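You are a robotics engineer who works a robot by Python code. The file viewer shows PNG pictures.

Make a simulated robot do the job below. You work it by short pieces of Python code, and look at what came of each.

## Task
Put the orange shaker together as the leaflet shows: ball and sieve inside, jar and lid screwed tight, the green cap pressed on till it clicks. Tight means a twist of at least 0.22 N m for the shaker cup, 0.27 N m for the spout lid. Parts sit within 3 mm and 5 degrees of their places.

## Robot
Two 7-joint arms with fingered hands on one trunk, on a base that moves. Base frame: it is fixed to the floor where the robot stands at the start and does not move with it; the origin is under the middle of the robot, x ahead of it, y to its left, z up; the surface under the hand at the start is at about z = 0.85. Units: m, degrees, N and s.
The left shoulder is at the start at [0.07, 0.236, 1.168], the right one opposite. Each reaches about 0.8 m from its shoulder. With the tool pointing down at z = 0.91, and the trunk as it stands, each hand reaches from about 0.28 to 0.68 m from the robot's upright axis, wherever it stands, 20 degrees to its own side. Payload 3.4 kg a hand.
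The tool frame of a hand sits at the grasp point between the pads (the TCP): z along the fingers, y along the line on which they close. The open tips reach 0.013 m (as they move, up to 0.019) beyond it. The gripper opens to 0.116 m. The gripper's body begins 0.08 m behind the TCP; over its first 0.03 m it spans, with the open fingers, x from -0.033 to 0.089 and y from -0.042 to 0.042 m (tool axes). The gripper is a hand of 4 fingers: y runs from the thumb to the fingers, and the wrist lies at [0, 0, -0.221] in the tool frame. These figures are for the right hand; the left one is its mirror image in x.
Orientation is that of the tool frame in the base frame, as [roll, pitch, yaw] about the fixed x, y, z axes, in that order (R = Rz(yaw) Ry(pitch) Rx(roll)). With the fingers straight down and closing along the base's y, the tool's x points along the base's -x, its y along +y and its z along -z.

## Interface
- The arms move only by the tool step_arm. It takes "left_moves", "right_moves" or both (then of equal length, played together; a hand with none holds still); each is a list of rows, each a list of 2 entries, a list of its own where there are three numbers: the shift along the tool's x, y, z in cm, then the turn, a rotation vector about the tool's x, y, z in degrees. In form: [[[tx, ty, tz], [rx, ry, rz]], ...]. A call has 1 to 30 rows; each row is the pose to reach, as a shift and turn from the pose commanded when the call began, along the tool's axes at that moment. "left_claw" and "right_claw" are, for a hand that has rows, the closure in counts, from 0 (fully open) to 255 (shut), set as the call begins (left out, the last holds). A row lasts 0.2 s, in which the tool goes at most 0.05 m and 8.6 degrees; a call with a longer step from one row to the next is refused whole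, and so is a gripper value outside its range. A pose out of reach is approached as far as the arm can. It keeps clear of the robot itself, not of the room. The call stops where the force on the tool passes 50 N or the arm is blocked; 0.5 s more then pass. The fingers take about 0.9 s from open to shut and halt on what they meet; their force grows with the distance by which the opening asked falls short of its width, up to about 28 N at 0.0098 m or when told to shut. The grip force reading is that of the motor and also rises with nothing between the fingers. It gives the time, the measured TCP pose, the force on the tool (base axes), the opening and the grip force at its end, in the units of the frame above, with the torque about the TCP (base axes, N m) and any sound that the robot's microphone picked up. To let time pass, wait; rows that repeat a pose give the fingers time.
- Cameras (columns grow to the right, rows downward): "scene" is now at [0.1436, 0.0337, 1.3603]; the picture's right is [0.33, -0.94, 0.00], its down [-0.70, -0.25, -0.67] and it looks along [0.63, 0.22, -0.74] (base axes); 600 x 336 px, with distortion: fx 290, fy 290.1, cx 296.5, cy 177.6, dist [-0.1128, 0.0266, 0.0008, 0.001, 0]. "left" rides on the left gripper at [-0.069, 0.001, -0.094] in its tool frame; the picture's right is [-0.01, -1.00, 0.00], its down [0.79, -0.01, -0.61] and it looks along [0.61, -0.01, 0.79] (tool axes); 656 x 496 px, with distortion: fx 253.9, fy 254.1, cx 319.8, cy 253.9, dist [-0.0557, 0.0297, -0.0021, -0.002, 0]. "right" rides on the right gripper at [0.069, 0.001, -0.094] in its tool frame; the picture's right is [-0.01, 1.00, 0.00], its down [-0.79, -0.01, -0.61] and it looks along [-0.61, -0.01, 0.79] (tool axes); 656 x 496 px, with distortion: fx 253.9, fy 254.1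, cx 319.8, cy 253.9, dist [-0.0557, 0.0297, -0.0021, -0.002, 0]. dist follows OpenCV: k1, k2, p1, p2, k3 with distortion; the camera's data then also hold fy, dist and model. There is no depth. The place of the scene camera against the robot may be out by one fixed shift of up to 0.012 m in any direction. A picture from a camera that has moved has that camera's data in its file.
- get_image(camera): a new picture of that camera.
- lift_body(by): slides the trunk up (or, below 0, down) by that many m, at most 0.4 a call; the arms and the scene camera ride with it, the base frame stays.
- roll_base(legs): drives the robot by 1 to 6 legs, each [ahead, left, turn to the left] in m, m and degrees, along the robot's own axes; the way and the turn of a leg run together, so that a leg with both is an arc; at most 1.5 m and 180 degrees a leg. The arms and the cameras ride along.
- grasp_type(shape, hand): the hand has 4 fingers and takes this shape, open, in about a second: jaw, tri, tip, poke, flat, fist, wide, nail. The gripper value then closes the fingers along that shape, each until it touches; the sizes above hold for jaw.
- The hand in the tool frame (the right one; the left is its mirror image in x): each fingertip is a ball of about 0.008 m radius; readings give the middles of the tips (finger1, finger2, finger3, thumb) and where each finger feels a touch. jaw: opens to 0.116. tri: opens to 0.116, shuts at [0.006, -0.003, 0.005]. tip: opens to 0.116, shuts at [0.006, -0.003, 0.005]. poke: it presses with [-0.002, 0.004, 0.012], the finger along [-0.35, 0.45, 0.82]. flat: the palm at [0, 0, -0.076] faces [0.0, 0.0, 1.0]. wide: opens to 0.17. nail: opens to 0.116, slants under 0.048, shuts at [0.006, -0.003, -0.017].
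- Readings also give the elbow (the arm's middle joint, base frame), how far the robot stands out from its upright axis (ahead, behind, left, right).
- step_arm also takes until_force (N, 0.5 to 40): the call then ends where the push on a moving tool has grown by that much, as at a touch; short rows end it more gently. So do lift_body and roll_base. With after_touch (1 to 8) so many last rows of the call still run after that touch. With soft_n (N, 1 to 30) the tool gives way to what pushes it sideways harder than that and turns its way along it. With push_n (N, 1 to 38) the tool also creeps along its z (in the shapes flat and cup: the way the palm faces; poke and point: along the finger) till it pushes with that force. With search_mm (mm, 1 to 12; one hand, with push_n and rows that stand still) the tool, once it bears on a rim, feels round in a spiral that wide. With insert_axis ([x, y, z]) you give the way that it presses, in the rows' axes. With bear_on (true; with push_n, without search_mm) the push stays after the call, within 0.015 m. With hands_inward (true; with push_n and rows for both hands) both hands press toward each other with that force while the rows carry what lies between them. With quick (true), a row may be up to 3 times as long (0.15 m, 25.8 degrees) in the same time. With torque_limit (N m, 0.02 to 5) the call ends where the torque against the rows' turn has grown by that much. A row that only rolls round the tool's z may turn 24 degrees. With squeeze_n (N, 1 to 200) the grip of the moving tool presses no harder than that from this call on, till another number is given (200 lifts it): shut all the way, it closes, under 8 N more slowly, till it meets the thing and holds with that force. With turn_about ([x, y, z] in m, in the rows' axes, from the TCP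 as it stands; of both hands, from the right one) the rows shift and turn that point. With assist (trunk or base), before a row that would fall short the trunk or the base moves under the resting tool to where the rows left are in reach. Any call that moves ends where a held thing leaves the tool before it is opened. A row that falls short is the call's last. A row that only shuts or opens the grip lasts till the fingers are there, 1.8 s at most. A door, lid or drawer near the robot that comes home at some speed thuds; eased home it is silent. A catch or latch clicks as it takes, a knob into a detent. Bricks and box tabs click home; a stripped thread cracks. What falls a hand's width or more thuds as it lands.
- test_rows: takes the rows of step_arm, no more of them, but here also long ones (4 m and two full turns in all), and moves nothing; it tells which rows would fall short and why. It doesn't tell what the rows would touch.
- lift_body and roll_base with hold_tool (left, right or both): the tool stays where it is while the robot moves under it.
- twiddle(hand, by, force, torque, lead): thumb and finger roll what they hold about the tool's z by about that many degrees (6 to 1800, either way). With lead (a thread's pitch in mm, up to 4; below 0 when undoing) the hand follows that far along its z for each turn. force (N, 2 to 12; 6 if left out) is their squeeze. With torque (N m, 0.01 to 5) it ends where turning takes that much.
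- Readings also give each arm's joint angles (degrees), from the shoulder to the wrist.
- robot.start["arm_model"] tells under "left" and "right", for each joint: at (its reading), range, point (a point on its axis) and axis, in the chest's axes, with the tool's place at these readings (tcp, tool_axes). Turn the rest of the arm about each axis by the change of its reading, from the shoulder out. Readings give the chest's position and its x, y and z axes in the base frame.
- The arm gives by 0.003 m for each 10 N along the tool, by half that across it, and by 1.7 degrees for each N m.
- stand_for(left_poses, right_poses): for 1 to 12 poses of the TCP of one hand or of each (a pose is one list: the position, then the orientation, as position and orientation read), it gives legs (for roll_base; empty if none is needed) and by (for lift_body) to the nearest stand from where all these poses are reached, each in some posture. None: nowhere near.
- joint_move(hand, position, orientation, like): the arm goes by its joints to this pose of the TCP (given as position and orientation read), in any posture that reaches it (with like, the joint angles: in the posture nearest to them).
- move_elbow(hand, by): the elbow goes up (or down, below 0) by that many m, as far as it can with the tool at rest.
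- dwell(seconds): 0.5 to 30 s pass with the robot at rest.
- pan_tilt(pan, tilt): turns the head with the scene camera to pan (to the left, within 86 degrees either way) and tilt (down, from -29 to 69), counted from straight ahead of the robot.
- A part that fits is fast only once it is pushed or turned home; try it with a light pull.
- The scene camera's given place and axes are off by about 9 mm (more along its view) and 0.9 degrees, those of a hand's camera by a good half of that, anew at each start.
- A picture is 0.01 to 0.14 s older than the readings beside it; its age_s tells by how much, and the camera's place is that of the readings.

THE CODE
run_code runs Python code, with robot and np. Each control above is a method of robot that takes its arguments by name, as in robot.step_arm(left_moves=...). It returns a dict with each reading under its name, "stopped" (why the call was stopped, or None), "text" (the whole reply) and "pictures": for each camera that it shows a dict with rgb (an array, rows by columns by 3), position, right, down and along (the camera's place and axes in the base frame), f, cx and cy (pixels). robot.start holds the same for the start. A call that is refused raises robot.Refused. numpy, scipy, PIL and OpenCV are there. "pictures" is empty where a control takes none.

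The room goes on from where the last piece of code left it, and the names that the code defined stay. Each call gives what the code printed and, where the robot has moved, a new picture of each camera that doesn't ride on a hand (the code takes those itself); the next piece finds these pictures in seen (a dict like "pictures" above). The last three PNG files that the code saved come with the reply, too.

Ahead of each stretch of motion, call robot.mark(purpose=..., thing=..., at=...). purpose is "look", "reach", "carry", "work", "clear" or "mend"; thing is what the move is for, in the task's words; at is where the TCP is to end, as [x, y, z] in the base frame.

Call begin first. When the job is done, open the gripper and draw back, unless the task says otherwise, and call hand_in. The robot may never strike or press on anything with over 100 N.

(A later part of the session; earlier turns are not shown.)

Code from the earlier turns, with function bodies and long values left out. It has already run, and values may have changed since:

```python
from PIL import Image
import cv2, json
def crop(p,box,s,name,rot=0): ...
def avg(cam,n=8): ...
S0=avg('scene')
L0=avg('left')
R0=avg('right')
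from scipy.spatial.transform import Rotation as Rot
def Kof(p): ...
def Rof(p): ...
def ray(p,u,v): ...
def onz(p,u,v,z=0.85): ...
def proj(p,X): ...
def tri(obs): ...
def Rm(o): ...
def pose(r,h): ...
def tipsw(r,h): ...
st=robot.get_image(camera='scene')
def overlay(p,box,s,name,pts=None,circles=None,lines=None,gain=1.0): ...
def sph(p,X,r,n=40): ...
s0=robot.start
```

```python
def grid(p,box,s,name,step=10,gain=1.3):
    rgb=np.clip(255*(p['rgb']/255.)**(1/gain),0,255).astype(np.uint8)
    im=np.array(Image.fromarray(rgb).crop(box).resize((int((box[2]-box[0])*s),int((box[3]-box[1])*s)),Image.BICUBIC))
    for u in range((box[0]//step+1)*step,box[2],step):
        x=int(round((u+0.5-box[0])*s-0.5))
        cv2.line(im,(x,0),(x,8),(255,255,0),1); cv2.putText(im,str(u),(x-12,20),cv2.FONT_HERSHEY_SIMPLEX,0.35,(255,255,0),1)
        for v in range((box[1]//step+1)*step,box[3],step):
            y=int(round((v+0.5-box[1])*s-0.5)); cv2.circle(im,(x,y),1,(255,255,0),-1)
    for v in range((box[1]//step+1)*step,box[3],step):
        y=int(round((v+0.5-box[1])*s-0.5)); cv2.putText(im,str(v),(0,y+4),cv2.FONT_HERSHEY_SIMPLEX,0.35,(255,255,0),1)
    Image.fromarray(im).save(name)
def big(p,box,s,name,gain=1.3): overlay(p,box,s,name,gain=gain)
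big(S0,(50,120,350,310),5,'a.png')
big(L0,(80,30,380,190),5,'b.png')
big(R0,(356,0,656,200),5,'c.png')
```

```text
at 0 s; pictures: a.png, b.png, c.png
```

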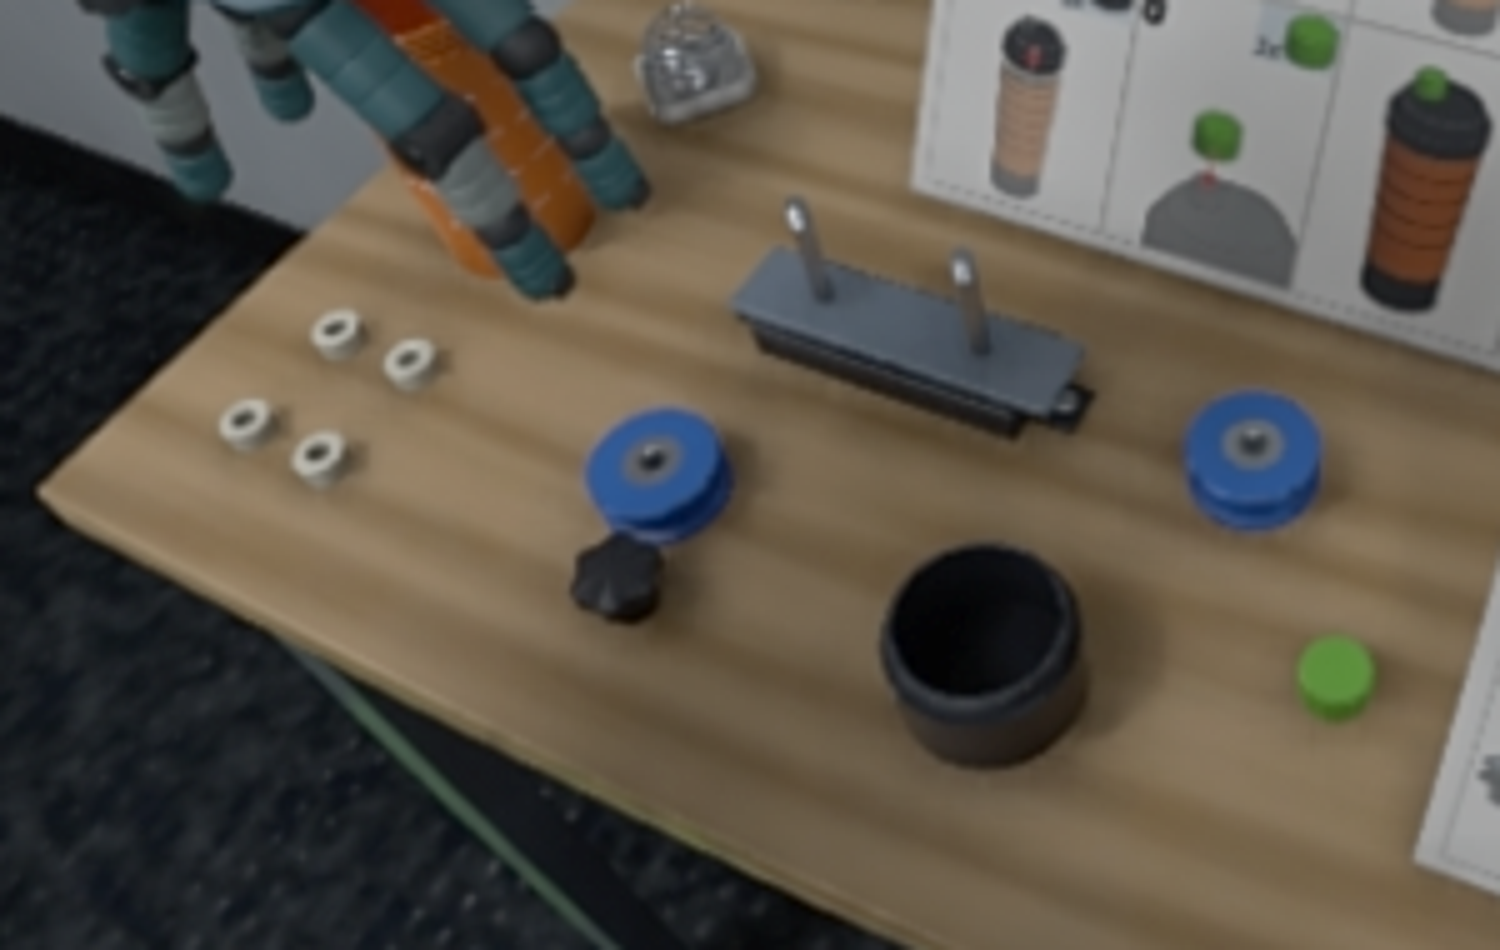

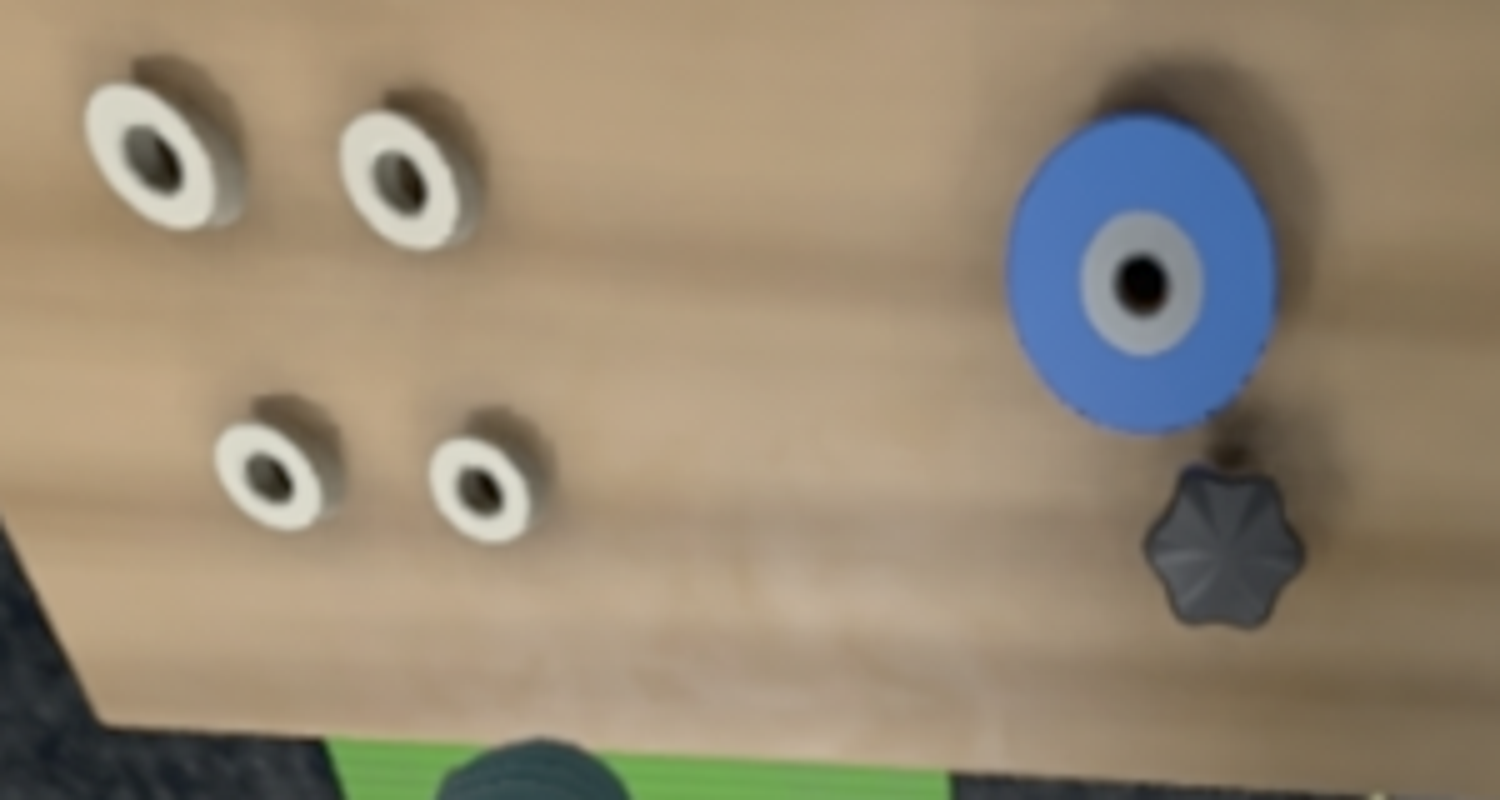

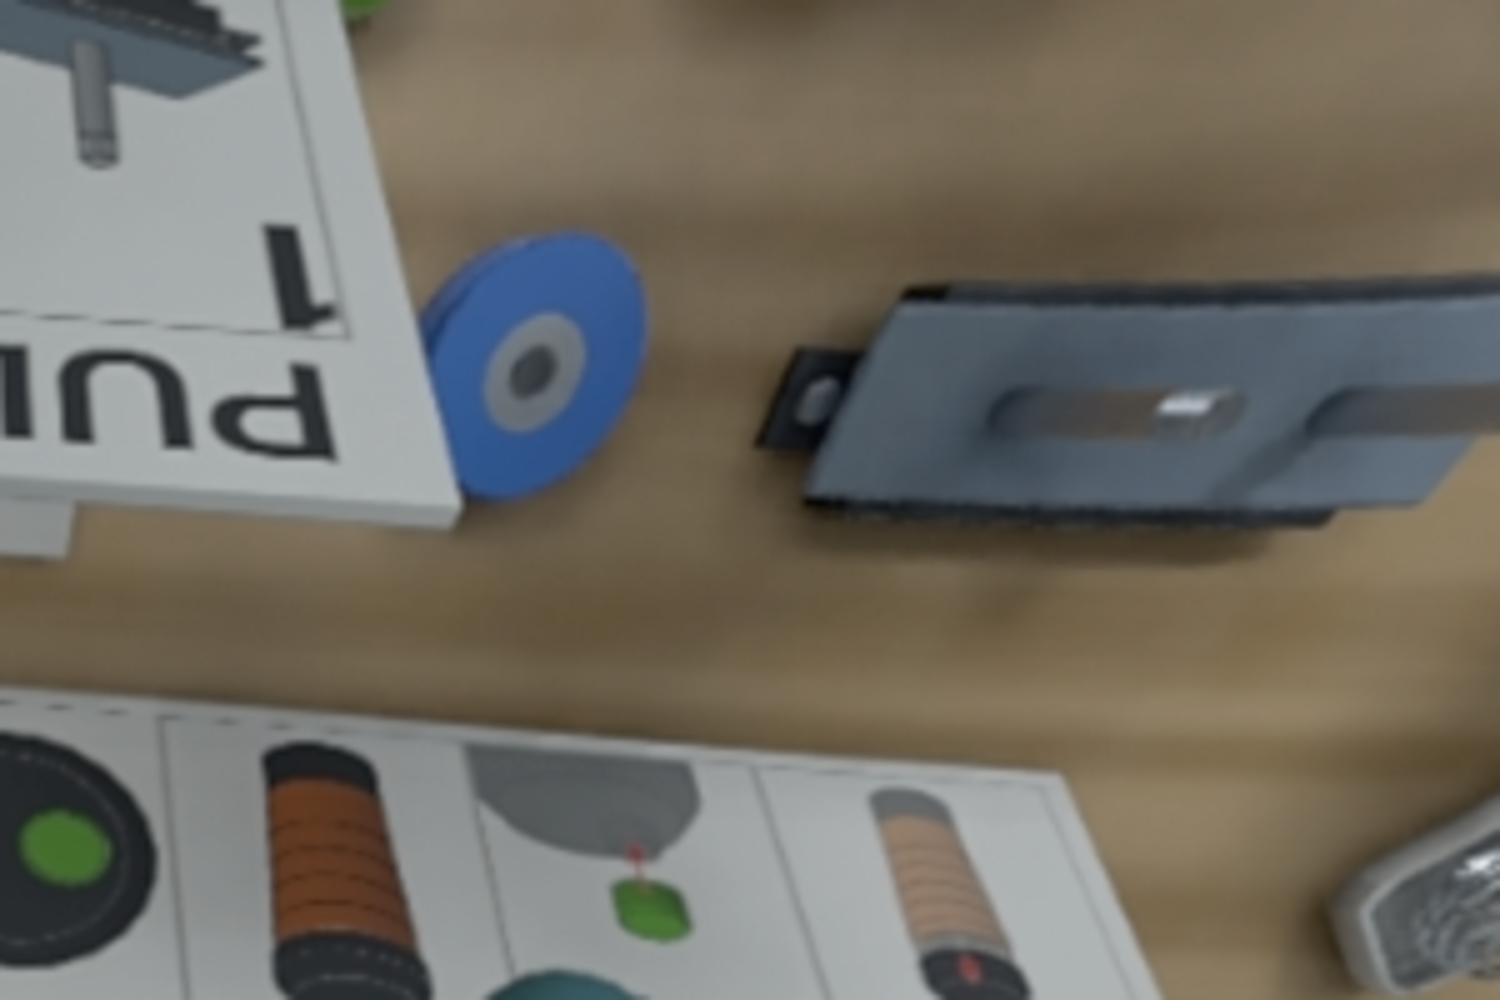

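```python
from scipy.optimize import least_squares
def px(box,s,X,Y): return (box[0]+(X+0.5)/s-0.5, box[1]+(Y+0.5)/s-0.5)
S0['cam']='scene';L0['cam']='left';R0['cam']='right'
CAL={c:np.zeros(6) for c in ['scene','left','right']}
def cor(p,cal=None):
    d=(CAL if cal is None else cal)[p['cam']]
    R=Rof(p); q=dict(p); q['position']=np.array(p['position'])+R@d[:3]
    R2=R@Rot.from_rotvec(d[3:]).as_matrix(); q['right'],q['down'],q['along']=R2.T
    return q
OBS=[]  # (view, name, u,v, sigma)
KN=[]   # (view, X, u,v, sigma)
def add(p,box,s,d,sig=0.5):
    for n,(X,Y) in d.items(): OBS.append((p,n,*px(box,s,X,Y),sig))
add(S0,(50,120),5,dict(sp1=(335,329),sp2=(408,359),sp3=(244,419),sp4=(319,453),pu1=(653,459),pu2=(1253,443),knob=(613,578),corner=(37,491),cap=(1336,671),pleafb=(1415,858),leafbl=(910,187),plBR=(1084,348),plBL=(778,249),plFR=(1047,414),gcap6=(1217,135),jar=(981,628)))
add(L0,(80,30),5,dict(sp1=(153,159),sp2=(401,182),sp3=(269,478),sp4=(480,491),pu1=(1142,285),knob=(1224,552),corner=(101,723)))
add(L0,(400,30),5,dict(cap=(949,243),pleafb=(932,540),jar=(357,479)),0.8)
add(R0,(356,0),5,dict(pu2=(534,372),leafbl=(1062,773),plBR=(805,495),plBL=(1422,502),plFR=(900,306),gcap6=(651,910),pleaft=(462,503)))
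add(S0,(225,25),6,dict(pleaft=(925,619),leaftr=(1289,262),icon4=(1177,382),jar1=(230,375),icon1=(342,213)),0.7)
# right cam rotated crop: box (300,120,656,350), s=4, rot 180
def addrot(p,box,s,d,sig):
    W=(box[2]-box[0])*s;H=(box[3]-box[1])*s
    for n,(X,Y) in d.items(): OBS.append((p,n,*px(box,s,W-1-X,H-1-Y),sig))
addrot(R0,(300,120,656,350),4,dict(leaftr=(1380,76),icon4=(1295,224),icon1=(358,183)),0.7)
NT={'right':np.array([[0.019,0.066,0.005],[-0.019,0.066,0.005],[-0.019,-0.066,0.005],[0.019,-0.066,0.005]])}
NT['left']=NT['right']*[-1,1,1]
def ntw(r,h): p,R=pose(r,h); return p+NT[h]@R.T
tl=ntw(s0,'left');tr=ntw(s0,'right');print(tl,tr)
def addk(p,box,s,T,pts,sig):
    pr=proj(p,T)
    for (X,Y),i in pts: KN.append((p,T[i],*px(box,s,X,Y),sig)); print(pr[i],px(box,s,X,Y))
addk(L0,(100,150),3,tl,[((262,141),0),((326,334),1),((1063,334),2),((1145,144),3)],1.0)
addk(R0,(100,150),3,tr,[((1103,187),0),((1029,380),1),((273,379),2),((193,188),3)],1.0)
addk(S0,(50,120),5,tl,[((288,96),0),((201,175),1),((541,268),2),((622,183),3)],0.7)
addk(S0,(40,0),3,tr,[((1400,263),0),((1386,223),1),((1089,205),3)],0.7)
```

```text
[[0.3748 0.4331 1.087 ]
 [0.3368 0.4331 1.087 ]
 [0.3366 0.3011 1.0872]
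 [0.3746 0.3011 1.0872]] [[ 0.5323  0.014   1.1903]
 [ 0.5703  0.014   1.1901]
 [ 0.5705 -0.118   1.1903]
 [ 0.5325 -0.118   1.1905]]
[169.8073 205.3648] (187.0, 196.66666666666666)
[195.0805 271.2836] (208.33333333333331, 261.0)
[445.6588 273.0964] (454.0, 261.0)
[472.3579 208.2722] (481.3333333333333, 197.66666666666666)
[463.1564 203.4513] (467.3333333333333, 212.0)
[439.7879 268.3625] (442.6666666666667, 276.3333333333333)
[193.6243 270.4968] (190.66666666666669, 276.0)
[167.2773 206.1383] (164.0, 212.33333333333334)
[108.1461 129.1812] (107.2, 138.8)
[ 90.3994 144.3467] (89.8, 154.6)
[158.2653 164.4249] (157.8, 173.2)
[174.5719 146.6311] (174.0, 156.2)
[409.0468  61.01  ] (506.3333333333333, 87.33333333333333)
[410.6241  49.7914] (501.6666666666667, 74.0)
[513.7035  81.412 ] (402.6666666666667, 68.0)
at 0 s; pictures: none, as the robot has not moved
```

```python
KN=KN[:-3]
addk(S0,(40,0),3,tr,[((1400,263),3),((1386,223),2),((1089,205),0)],0.7)
PL={'corner':0.0,'pleafb':0.004,'leafbl':0.004}   # heights above table
SAME=[('sp1','sp2'),('sp1','sp3'),('sp1','sp4'),('pu1','pu2'),('plBR','plBL'),('plBR','plFR')]
ZT=[]  # direct table height observations (z, sigma)
def BA(verbose=True):
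    global CAL,PTS,TZ
    names=sorted({o[1] for o in OBS}); names=[n for n in names if sum(o[1]==n for o in OBS)>=2]
    X0=[tri([(cor(o[0]),o[2],o[3]) for o in OBS if o[1]==n])[0] for n in names]
    cams=['scene','left','right']
    views={}
    for o in OBS:
        if o[1] in names: views.setdefault(id(o[0]),[o[0],[],[]])[1].append(o)
    for k in KN: views.setdefault(id(k[0]),[k[0],[],[]])[2].append(k)
    def res(x,lab=None):
        cal={c:x[6*i:6*i+6] for i,c in enumerate(cams)}; tz=x[18]; P=dict(zip(names,x[19:].reshape(-1,3)))
        r=[]
        for p,os_,ks in views.values():
            q=cor(p,cal)
            X=[P[o[1]] for o in os_]+[k[1] for k in ks]; uv=np.array([o[2:4] for o in os_+ks]); sg=np.array([o[4] for o in os_+ks])
            e=(proj(q,X)-uv); r.append((e/sg[:,None]).ravel())
            if lab is not None: lab+= [(p['cam'],o[1] if isinstance(o[1],str) else 'tip',ee) for o,ee in zip(os_+ks,e)]
        r.append(cal['scene']/np.r_[[0.01]*3,[0.012]*3])
        for c in cams[1:]: r.append(cal[c]/np.r_[[0.004]*3,[0.007]*3])
        r.append([(P[n][2]-tz-h)/0.002 for n,h in PL.items() if n in P])
        r.append([(P[a][2]-P[b][2])/0.0005 for a,b in SAME if a in P and b in P])
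        r.append([(tz-0.85)/0.01]+[(tz-z)/s for z,s in ZT])
        return np.concatenate([np.ravel(a) for a in r])
    x0=np.r_[np.concatenate([CAL[c] for c in cams]),0.85,np.ravel(X0)]
    s=least_squares(res,x0,x_scale=0.001,loss='soft_l1',f_scale=1.5)
    x=s.x; CAL={c:x[6*i:6*i+6] for i,c in enumerate(cams)}; TZ=x[18]; PTS=dict(zip(names,x[19:].reshape(-1,3)))
    C=np.linalg.inv(s.jac.T@s.jac); sd=np.sqrt(np.diag(C))
    if verbose:
        for i,c in enumerate(cams): print(c,CAL[c][:3]*1000,np.degrees(CAL[c][3:]),'sd',sd[6*i:6*i+3]*1000,np.degrees(sd[6*i+3:6*i+6]))
        print('table',TZ,sd[18])
        for i,n in enumerate(names): print(n,PTS[n],sd[19+3*i:22+3*i]*1000)
        lab=[];res(x,lab); print('rms',np.sqrt(np.mean([e@e for _,_,e in lab])/2),[(c,n,np.round(e,1)) for c,n,e in lab if np.abs(e).max()>1.0])
BA()
```

```text
[513.7035  81.412 ] (506.3333333333333, 87.33333333333333)
[508.4441  68.1759] (501.6666666666667, 74.0)
[409.0468  61.01  ] (402.6666666666667, 68.0)
scene [  3.8457 -10.9313  -6.3586] [-0.1421  0.0387  0.8614] sd [1.818  2.2305 0.7522] [0.3018 0.1735 0.0907]
left [-5.8588  4.3696 -2.9885] [-0.383  -0.0654  0.2899] sd [0.6512 0.7468 0.4596] [0.3109 0.212  0.1712]
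right [-0.2931 -3.8566  2.7841] [-0.1238  0.0744 -0.3158] sd [0.5787 0.6492 0.4238] [0.2812 0.1895 0.1396]
table 0.8507796986828398 0.002616590150246215
cap [0.4067 0.0824 0.8634] [1.3691 1.074  2.1345]
corner [0.2974 0.6778 0.8503] [1.7404 3.5635 2.7837]
gcap6 [0.6259 0.2059 0.9149] [2.3249 1.7923 3.1271]
icon1 [0.7243 0.2648 1.0753] [3.1325 2.7468 2.4686]
icon4 [ 0.7025 -0.0369  1.0751] [4.5903 0.872  3.7898]
jar [0.3674 0.2086 0.8923] [1.2096 1.0603 2.0384]
knob [0.3462 0.3678 0.8724] [1.184  0.9287 2.147 ]
leafbl [0.602  0.3674 0.8551] [2.3925 2.3465 3.0179]
leaftr [ 0.7235 -0.0617  1.1127] [6.6049 1.016  4.2952]
plBL [0.5283 0.3999 0.8723] [2.0909 2.4369 2.8343]
plBR [0.5201 0.2314 0.8722] [1.8649 1.6458 2.8008]
plFR [0.4789 0.2347 0.8722] [1.6975 1.518  2.7898]
pleafb [0.3473 0.0359 0.855 ] [1.4166 1.2067 2.3729]
pleaft [0.4985 0.0274 1.1119] [0.577  0.6997 1.3293]
pu1 [0.4005 0.3856 0.8734] [1.1883 0.9342 2.1439]
pu2 [0.4918 0.1433 0.8733] [1.6065 1.0867 2.1569]
sp1 [0.4205 0.5918 0.8613] [1.5688 2.9172 2.9036]
sp2 [0.4176 0.5422 0.8613] [1.4652 2.3683 2.9301]
sp3 [0.361  0.5958 0.8613] [1.4472 2.9046 2.9175]
sp4 [0.3581 0.5461 0.8613] [1.377  2.3712 2.9017]
rms 0.3293155975449803 [('left', 'tip', array([-0.1,  1.2]))]
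at 0 s; pictures: none, as the robot has not moved
```

```python
def circ(c,r,z=None,n=60,R=None):
    t=np.linspace(0,2*np.pi,n,endpoint=False)
    c=np.array([c[0],c[1],c[2] if z is None else z]); P=np.c_[r*np.cos(t),r*np.sin(t),0*t]
    if R is not None: P=P@R.T
    return c+P
def rings(p,c,rz,n=60): q=cor(p); return [proj(q,circ(c,r,z,n)) for r,z in rz]
J=PTS['jar']
jr=[(0.036,TZ),(0.036,TZ+0.033),(0.033,TZ+0.042),(0.030,TZ+0.042)]
overlay(S0,(215,215,285,285),14,'a.png',lines=rings(S0,J,jr),gain=2)
overlay(L0,(410,70,520,175),10,'b.png',lines=rings(L0,J,jr),gain=2)
C0=onz(cor(S0),152,160,TZ);print(C0)
overlay(S0,(100,90,200,190),10,'c.png',lines=rings(S0,C0,[(0.036,TZ),(0.042,TZ+0.16)]),gain=1.3)
```

```text
[0.5302 0.5716 0.8508]
at 0 s; pictures: a.png, b.png, c.png
```

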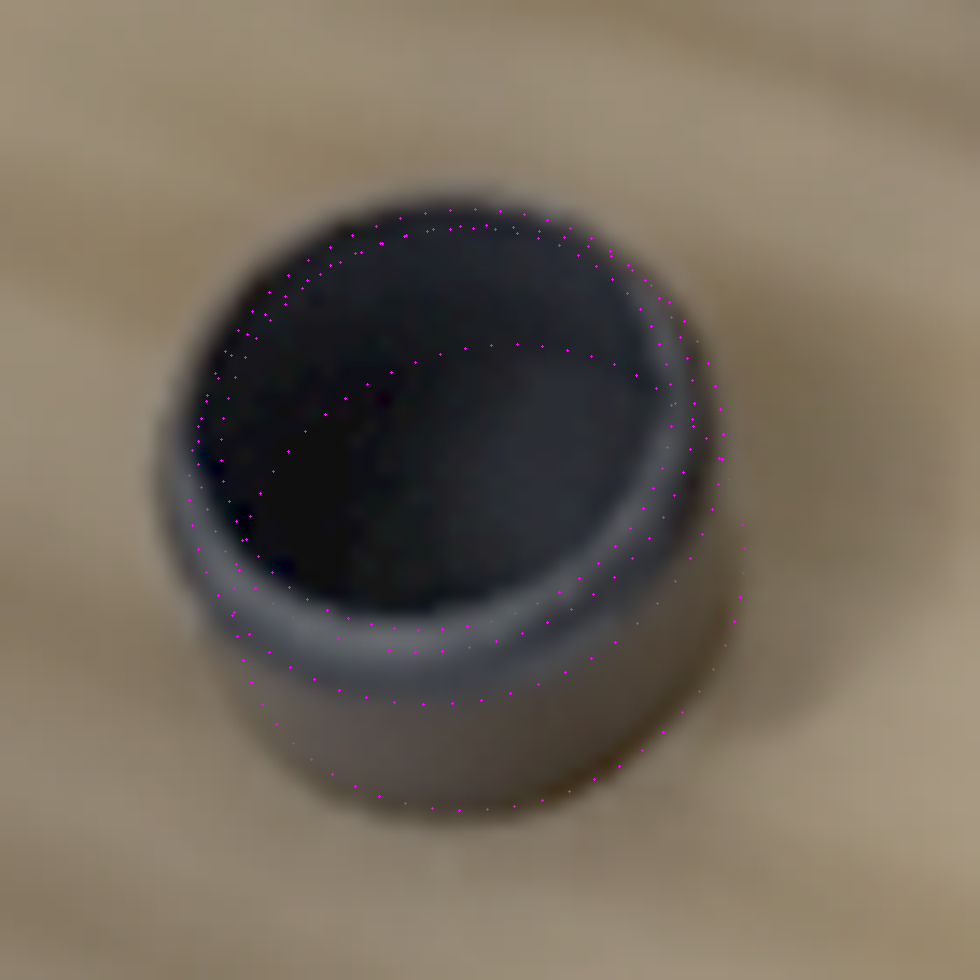

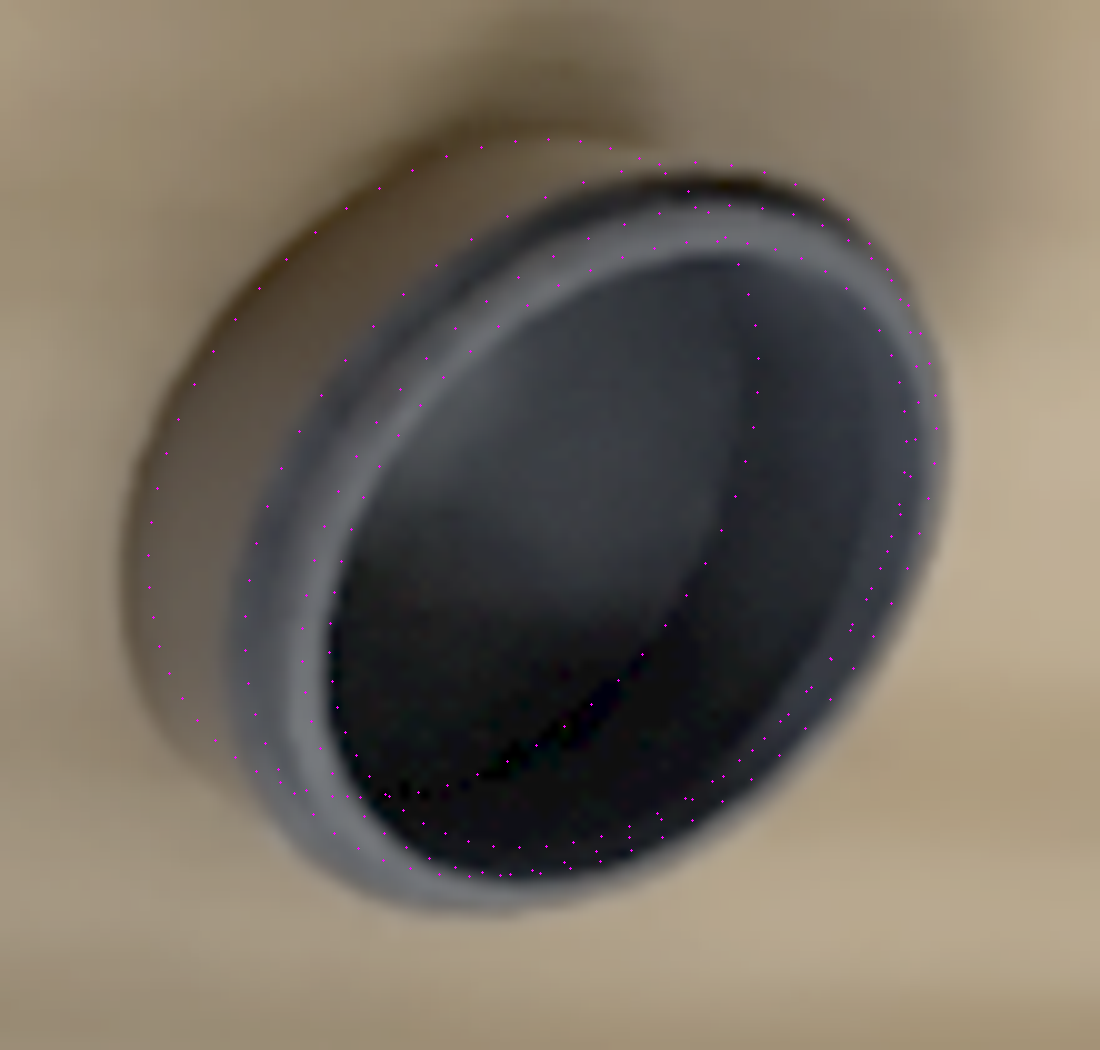

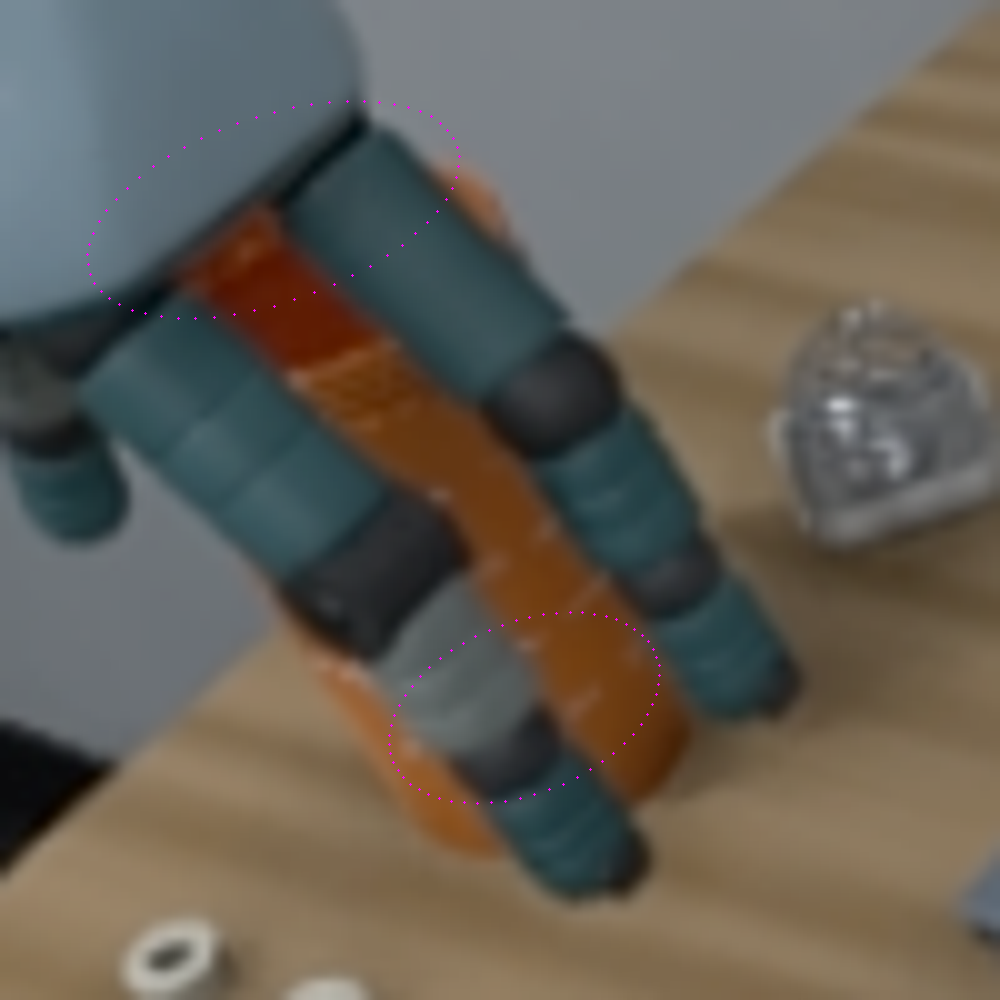

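```python
def pk(p,box,s,pts): return [(p,*px(box,s,X,Y)) for X,Y in pts]
def ringres(obs,c,r,z):
    out=[]
    for p,u,v in obs:
        q=cor(p); P=proj(q,circ(c,r,z,360)); d=np.linalg.norm(P-[u,v],axis=1); i=d.argmin()
        t=P[(i+1)%360]-P[i-1]; t/=np.linalg.norm(t); e=np.array([u,v])-P[i]
        out.append(t[0]*e[1]-t[1]*e[0])
    return np.array(out)
def silres(obs,c,prof):
    prof=np.array(prof); zs=np.linspace(prof[0,1],prof[-1,1],300); rs=np.interp(zs,prof[:,1],prof[:,0]); out=[]
    for p,u,v in obs:
        q=cor(p); d=ray(q,u,v); o=q['position']; t=(zs-o[2])/d[2]; P=o[:2]+np.outer(t,d[:2])
        e=np.linalg.norm(P-np.array(c[:2]),axis=1)-rs; i=e.argmin(); out.append(e[i]/t[i]*q['f'])
    return np.array(out)
bS=(215,215,285,285);bL=(410,70,520,175)
j_bot=pk(S0,bS,14,[(300,775),(400,820),(480,825),(600,785),(690,710),(735,610)])+pk(L0,bL,10,[(120,570),(135,460),(200,350),(330,215),(450,135),(150,720)])
j_in=pk(S0,bS,14,[(215,520),(300,598),(400,615),(520,595),(620,515),(665,400)])+pk(L0,bL,10,[(325,680),(345,540),(420,400),(560,290),(720,250),(850,282),(400,835)])
j_out=pk(S0,bS,14,[(450,190),(300,238),(200,350),(600,225)])+pk(L0,bL,10,[(945,430),(915,600),(800,770),(650,870),(500,910)])
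j_sh=pk(S0,bS,14,[(300,680),(420,710),(560,675),(680,570)])+pk(L0,bL,10,[(225,660),(250,520),(330,380),(450,255),(260,810)])
f=lambda x:np.r_[ringres(j_bot,x[:2],x[2],TZ+0.001),ringres(j_in,x[:2],x[3],x[4]),ringres(j_out,x[:2],x[5],x[4]),ringres(j_sh,x[:2],x[6],x[7])]
s=least_squares(f,[0.367,0.209,0.037,0.031,0.893,0.034,0.037,0.884],x_scale=0.001,diff_step=1e-4);print('jar',s.x,np.round(s.fun,1))
bc=(100,90,200,190)
c_bot=pk(S0,bc,10,[(430,835),(480,853),(650,795),(690,735)])
c_side=pk(S0,bc,10,[(400,800),(340,710),(285,620),(670,690)])
c_top=pk(S0,bc,10,[(300,378),(380,345),(460,172),(490,190)])
f=lambda x:np.r_[ringres(c_bot,x[:2],x[2],TZ+0.001),silres(c_side,x[:2],[(x[2],TZ),(x[4]+0.001,x[3])]),ringres(c_top,x[:2],x[4],x[3]),(x[2]-0.038)/0.002]
s=least_squares(f,[0.52,0.56,0.037,1.0,0.04],x_scale=0.001,diff_step=1e-4);print('cup',s.x,np.round(s.fun,1))
x=s.x
overlay(S0,bc,10,'c.png',lines=rings(S0,x[:2],[(x[2],TZ),(x[4],x[3])]),gain=1.3)
bl=(200,160,330,270)
l_bot=pk(R0,bl,9,[(490,245),(370,290),(620,280),(720,380),(742,480),(715,580),(283,430)])
l_top=pk(R0,bl,9,[(305,500),(350,610),(450,680),(540,688),(350,400),(470,360),(620,420),(680,550)])
f=lambda x:np.r_[ringres(l_bot,x[:2],x[2],TZ+0.001),ringres(l_top,x[:2],x[4],x[3])]
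s=least_squares(f,[0.71,-0.17,0.045,0.89,0.035],x_scale=0.001,diff_step=1e-4);print('lid',s.x,np.round(s.fun,1))
x=s.x
overlay(R0,bl,9,'b.png',lines=rings(R0,x[:2],[(x[2],TZ),(x[4],x[3])]),gain=2.2)
q=cor(S0)
print('ball',onz(q,188,131,TZ+0.028),'sieve',onz(q,225.3,108,TZ+0.003),'back edge',onz(q,199,91,TZ),onz(cor(R0),60,249,TZ),onz(cor(R0),310,260,TZ))
print('front edge',onz(cor(L0),650,206,TZ),onz(cor(L0),400,192,TZ),PTS['corner'])
print('leaf tl',onz(q,248.3,34.5,1.1127), 'pleaf top',onz(cor(R0),0,68,1.11))
big(S0,(165,85,250,160),14,'a.png')
```

```text
jar [0.3663 0.2099 0.038  0.0309 0.8971 0.0339 0.0389 0.8908] [-0.3 -0.1  0.1 -0.1  0.  -0.3  0.1  0.5 -0.8 -1.   0.8  0.7 -0.  -0.3 -0.7 -0.3 -0.1  0.2 -0.3  0.   0.8  0.3 -0.3  0.5 -0.3  0.1 -0.2 -0.4  0.5 -0.7 -0.
  0.2 -0.1  0.8 -0.5  0.3  0.5  0.3  0.1  0.2 -0.4 -0.4  0.2]
cup [0.5168 0.5533 0.037  1.0066 0.0433] [-0.2 -0.2  0.1  0.4  0.   0.1 -0.2 -0.9  0.1 -0.2 -0.2  0.3 -0.5]
lid [ 0.7104 -0.1715  0.0485  0.8804  0.038 ] [ 0.4 -0.9  0.5  0.2 -0.6 -0.2  0.8 -0.2 -0.2  0.3  0.1 -0.2 -0.   0.2  0.1]
ball [0.6369 0.5173 0.8788] sieve [0.7961 0.4917 0.8538] back edge [0.8648 0.6334 0.8508] [ 0.8017 -0.6194  0.8508] [ 0.831  -0.0736  0.8508]
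front edge [ 0.2483 -0.1247  0.8508] [0.2713 0.2575 0.8508] [0.2974 0.6778 0.8503]
leaf tl [0.7534 0.3564 1.1127] pleaf top [ 0.486  -0.2293  1.11  ]
at 0 s; pictures: c.png, b.png, a.png
```

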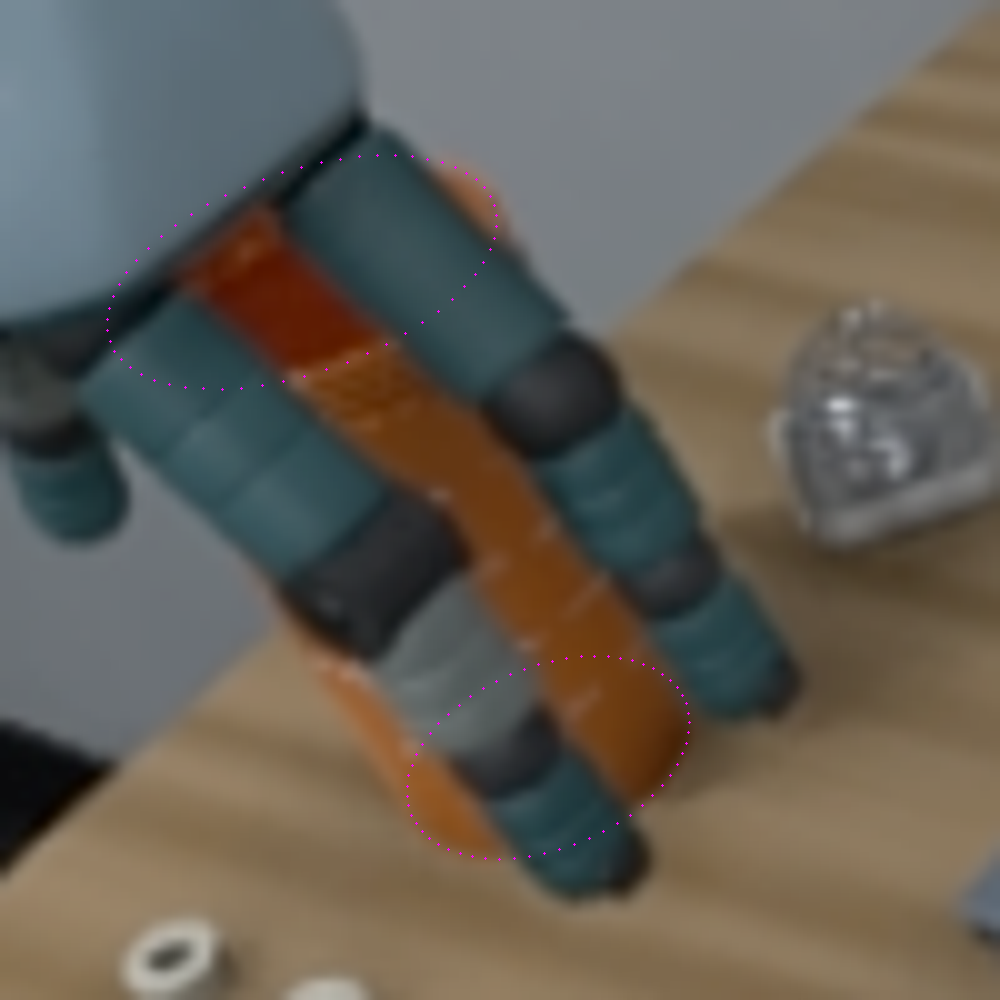

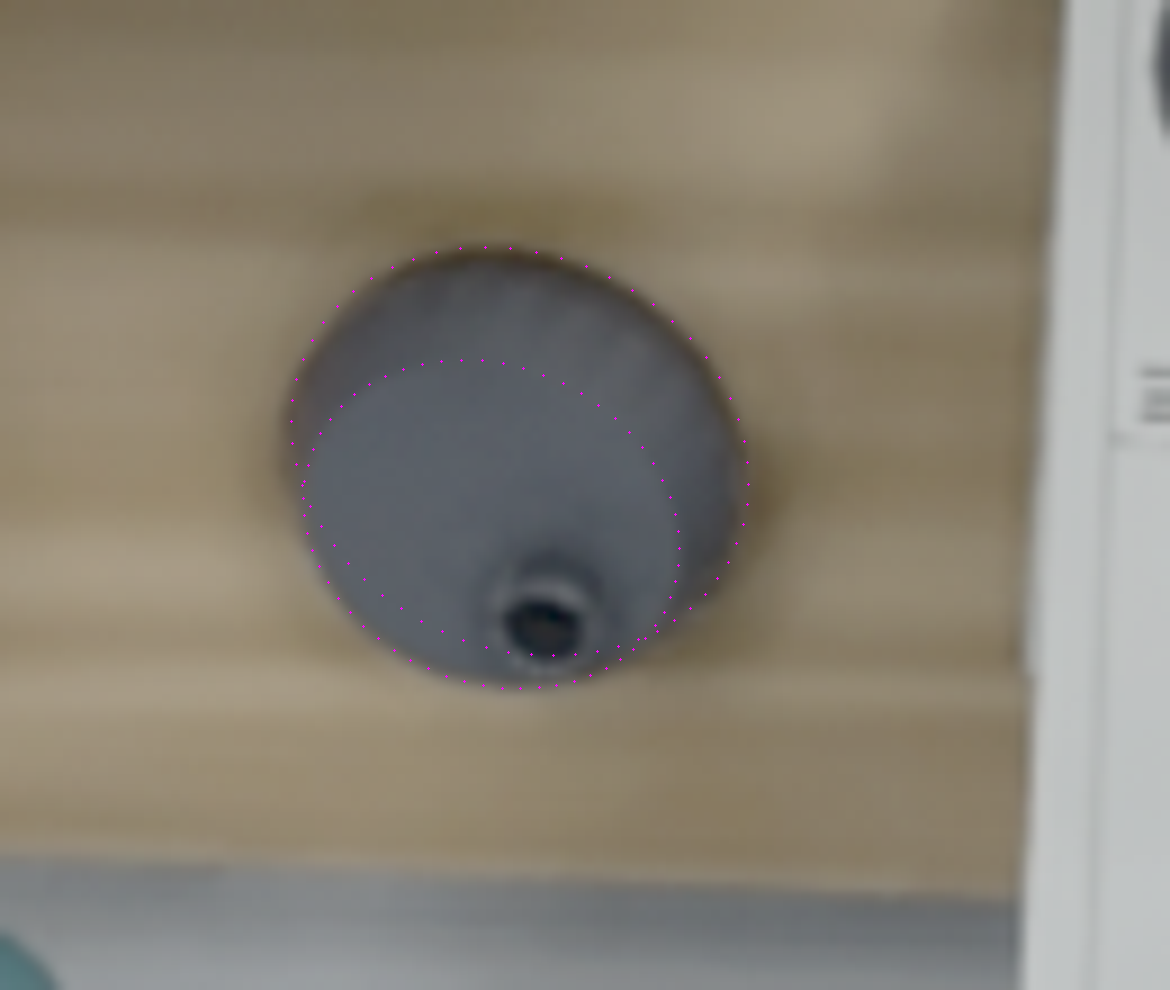

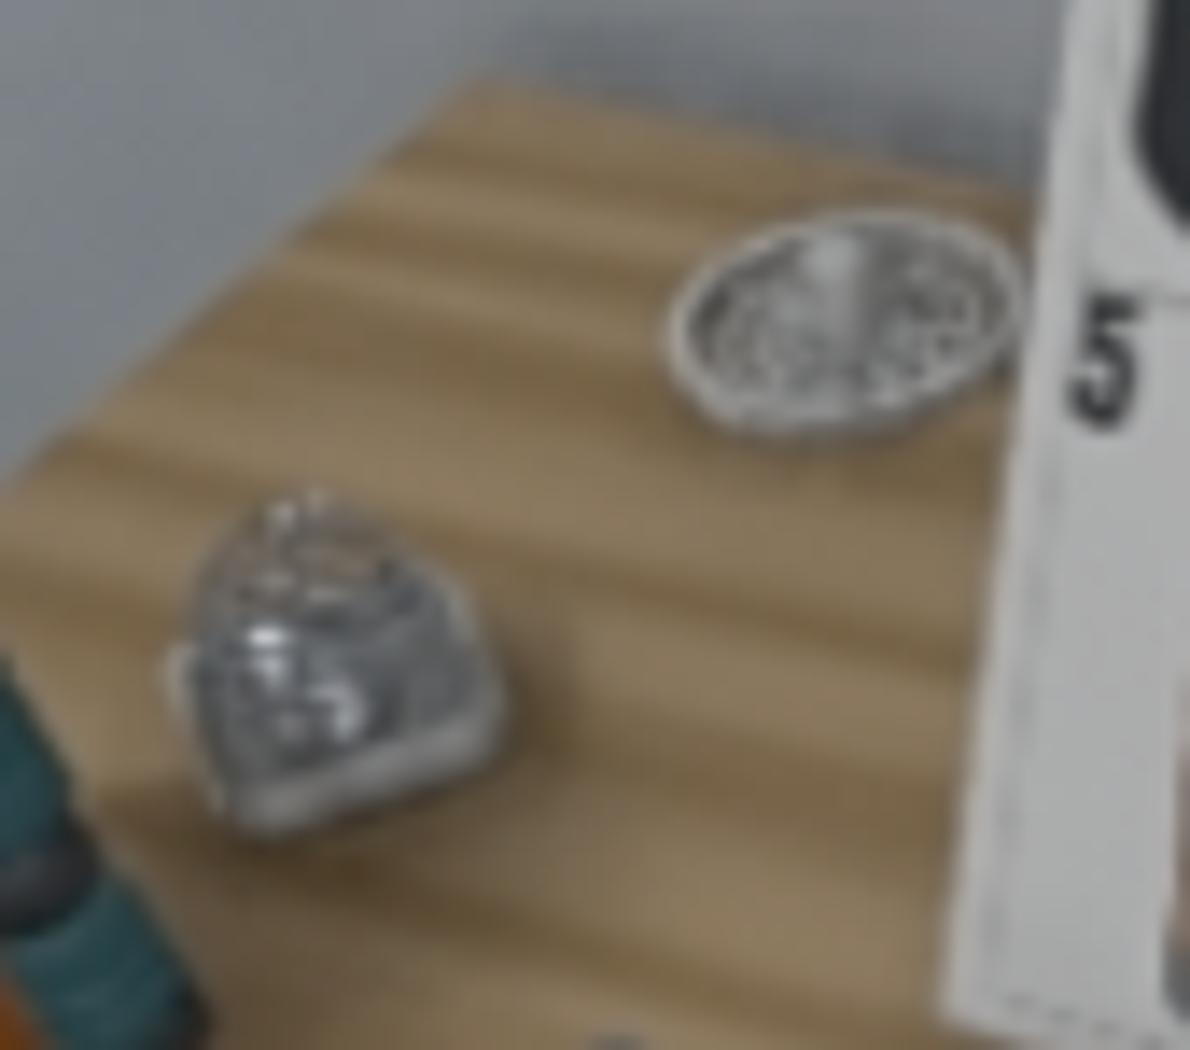

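```python
JAR=np.array([0.3663,0.2099]);CUP=np.array([0.5168,0.5533]);LID=np.array([0.7104,-0.1715])
AM=robot.start['arm_model']
def fk(h,q,full=False):
    m=AM[h];R=np.eye(3);t=np.zeros(3);pts=[];axs=[]
    for i in range(7):
        a=np.array(m['axis'][i],float);a/=np.linalg.norm(a);p=np.array(m['point'][i])
        pts.append(R@p+t);axs.append(R@a)
        Ri=Rot.from_rotvec(a*np.radians(q[i]-m['at'][i])).as_matrix()
        t=t+R@(p-Ri@p);R=R@Ri
    P=R@np.array(m['tcp'])+t;RR=R@np.array(m['tool_axes']).T
    return (P,RR,np.array(pts),np.array(axs)) if full else (P,RR)
def chest(x,y,hd,lift=0): return np.array([x,y,1.169+lift]),Rot.from_euler('z',hd,degrees=True).as_matrix()
def ik(h,P,R,ch,q0,w=0.002):
    c,Rc=ch;Pl=Rc.T@(np.array(P)-c);Rl=Rc.T@R;rg=np.array(AM[h]['range']);q0=np.clip(q0,rg[:,0]+2.1,rg[:,1]-2.1)
    def f(q):
        p,r=fk(h,q);return np.r_[(p-Pl)*1000,np.degrees(Rot.from_matrix(r@Rl.T).as_rotvec())*3,w*(q-q0)]
    s=least_squares(f,q0,bounds=(rg[:,0]+2,rg[:,1]-2),max_nfev=60)
    pts=fk(h,s.x,True)[2]@Rc.T+c
    return s.x,np.linalg.norm(s.fun[:6]),pts
robot.mark(purpose='reach',thing='jar',at=[0.366,0.21,0.875])
r=robot.grasp_type(shape='tip',hand='right');print(r['text'])
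R1=avg('right',3);R1['cam']='right';big(R1,(0,0,656,496),2,'a.png')
```

```text
time_s: 0.9
left_position: [0.3552, 0.3674, 1.0924]
left_orientation: [-179.8, 0.0, 179.9]
left_contact_force: [0.1, 0.7, 0.1]
left_moment: [0.01, -0.02, 0.03]
left_grip_width: 0.1159
left_finger_force: 0.1
left_shape: jaw
left_fingertips: [[-0.0187, 0.0662, 0.0051], [0.0187, 0.0658, 0.005], [0.0193, -0.0658, 0.0055], [-0.0185, -0.066, 0.0046]]
left_joint angles: [1.9, 100.2, 21.3, 118.9, 110.8, -104.7, 123.4]
left_elbow: [0.0935, 0.5015, 1.226]
right_position: [0.5518, -0.0521, 1.1951]
right_orientation: [-179.9, -0.2, -179.9]
right_contact_force: [-0.7, 0.2, 0.8]
right_moment: [-0.02, 0.03, 0.02]
right_grip_width: 0.1158
right_finger_force: 0.0
right_shape: tip
right_fingertips: [[0.019, 0.066, 0.0046], [-0.0186, 0.0659, 0.0045], [-0.0189, -0.0666, 0.0051], [0.0189, -0.0657, 0.0056]]
right_joint angles: [121.6, -2.1, -102.8, 32.6, -61.1, 109.3, 126.0]
right_elbow: [0.3061, -0.1934, 1.3065]
trunk travel left (down, up): [-0.675, 0.265]
robot x, y, heading: [0.0016, 0.0041, -0.1]
stands out: [0.601, 0.263, 0.575, 0.29]
chest position: [0.0033, 0.002, 1.1691]
chest axes: [[1.0, 0.0, -0.0025], [0.0, 1.0, -0.0014], [0.0025, 0.0014, 1.0]]
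head pan, tilt: [19.4, 47.7]
at 1 s; pictures: scene, a.png
```

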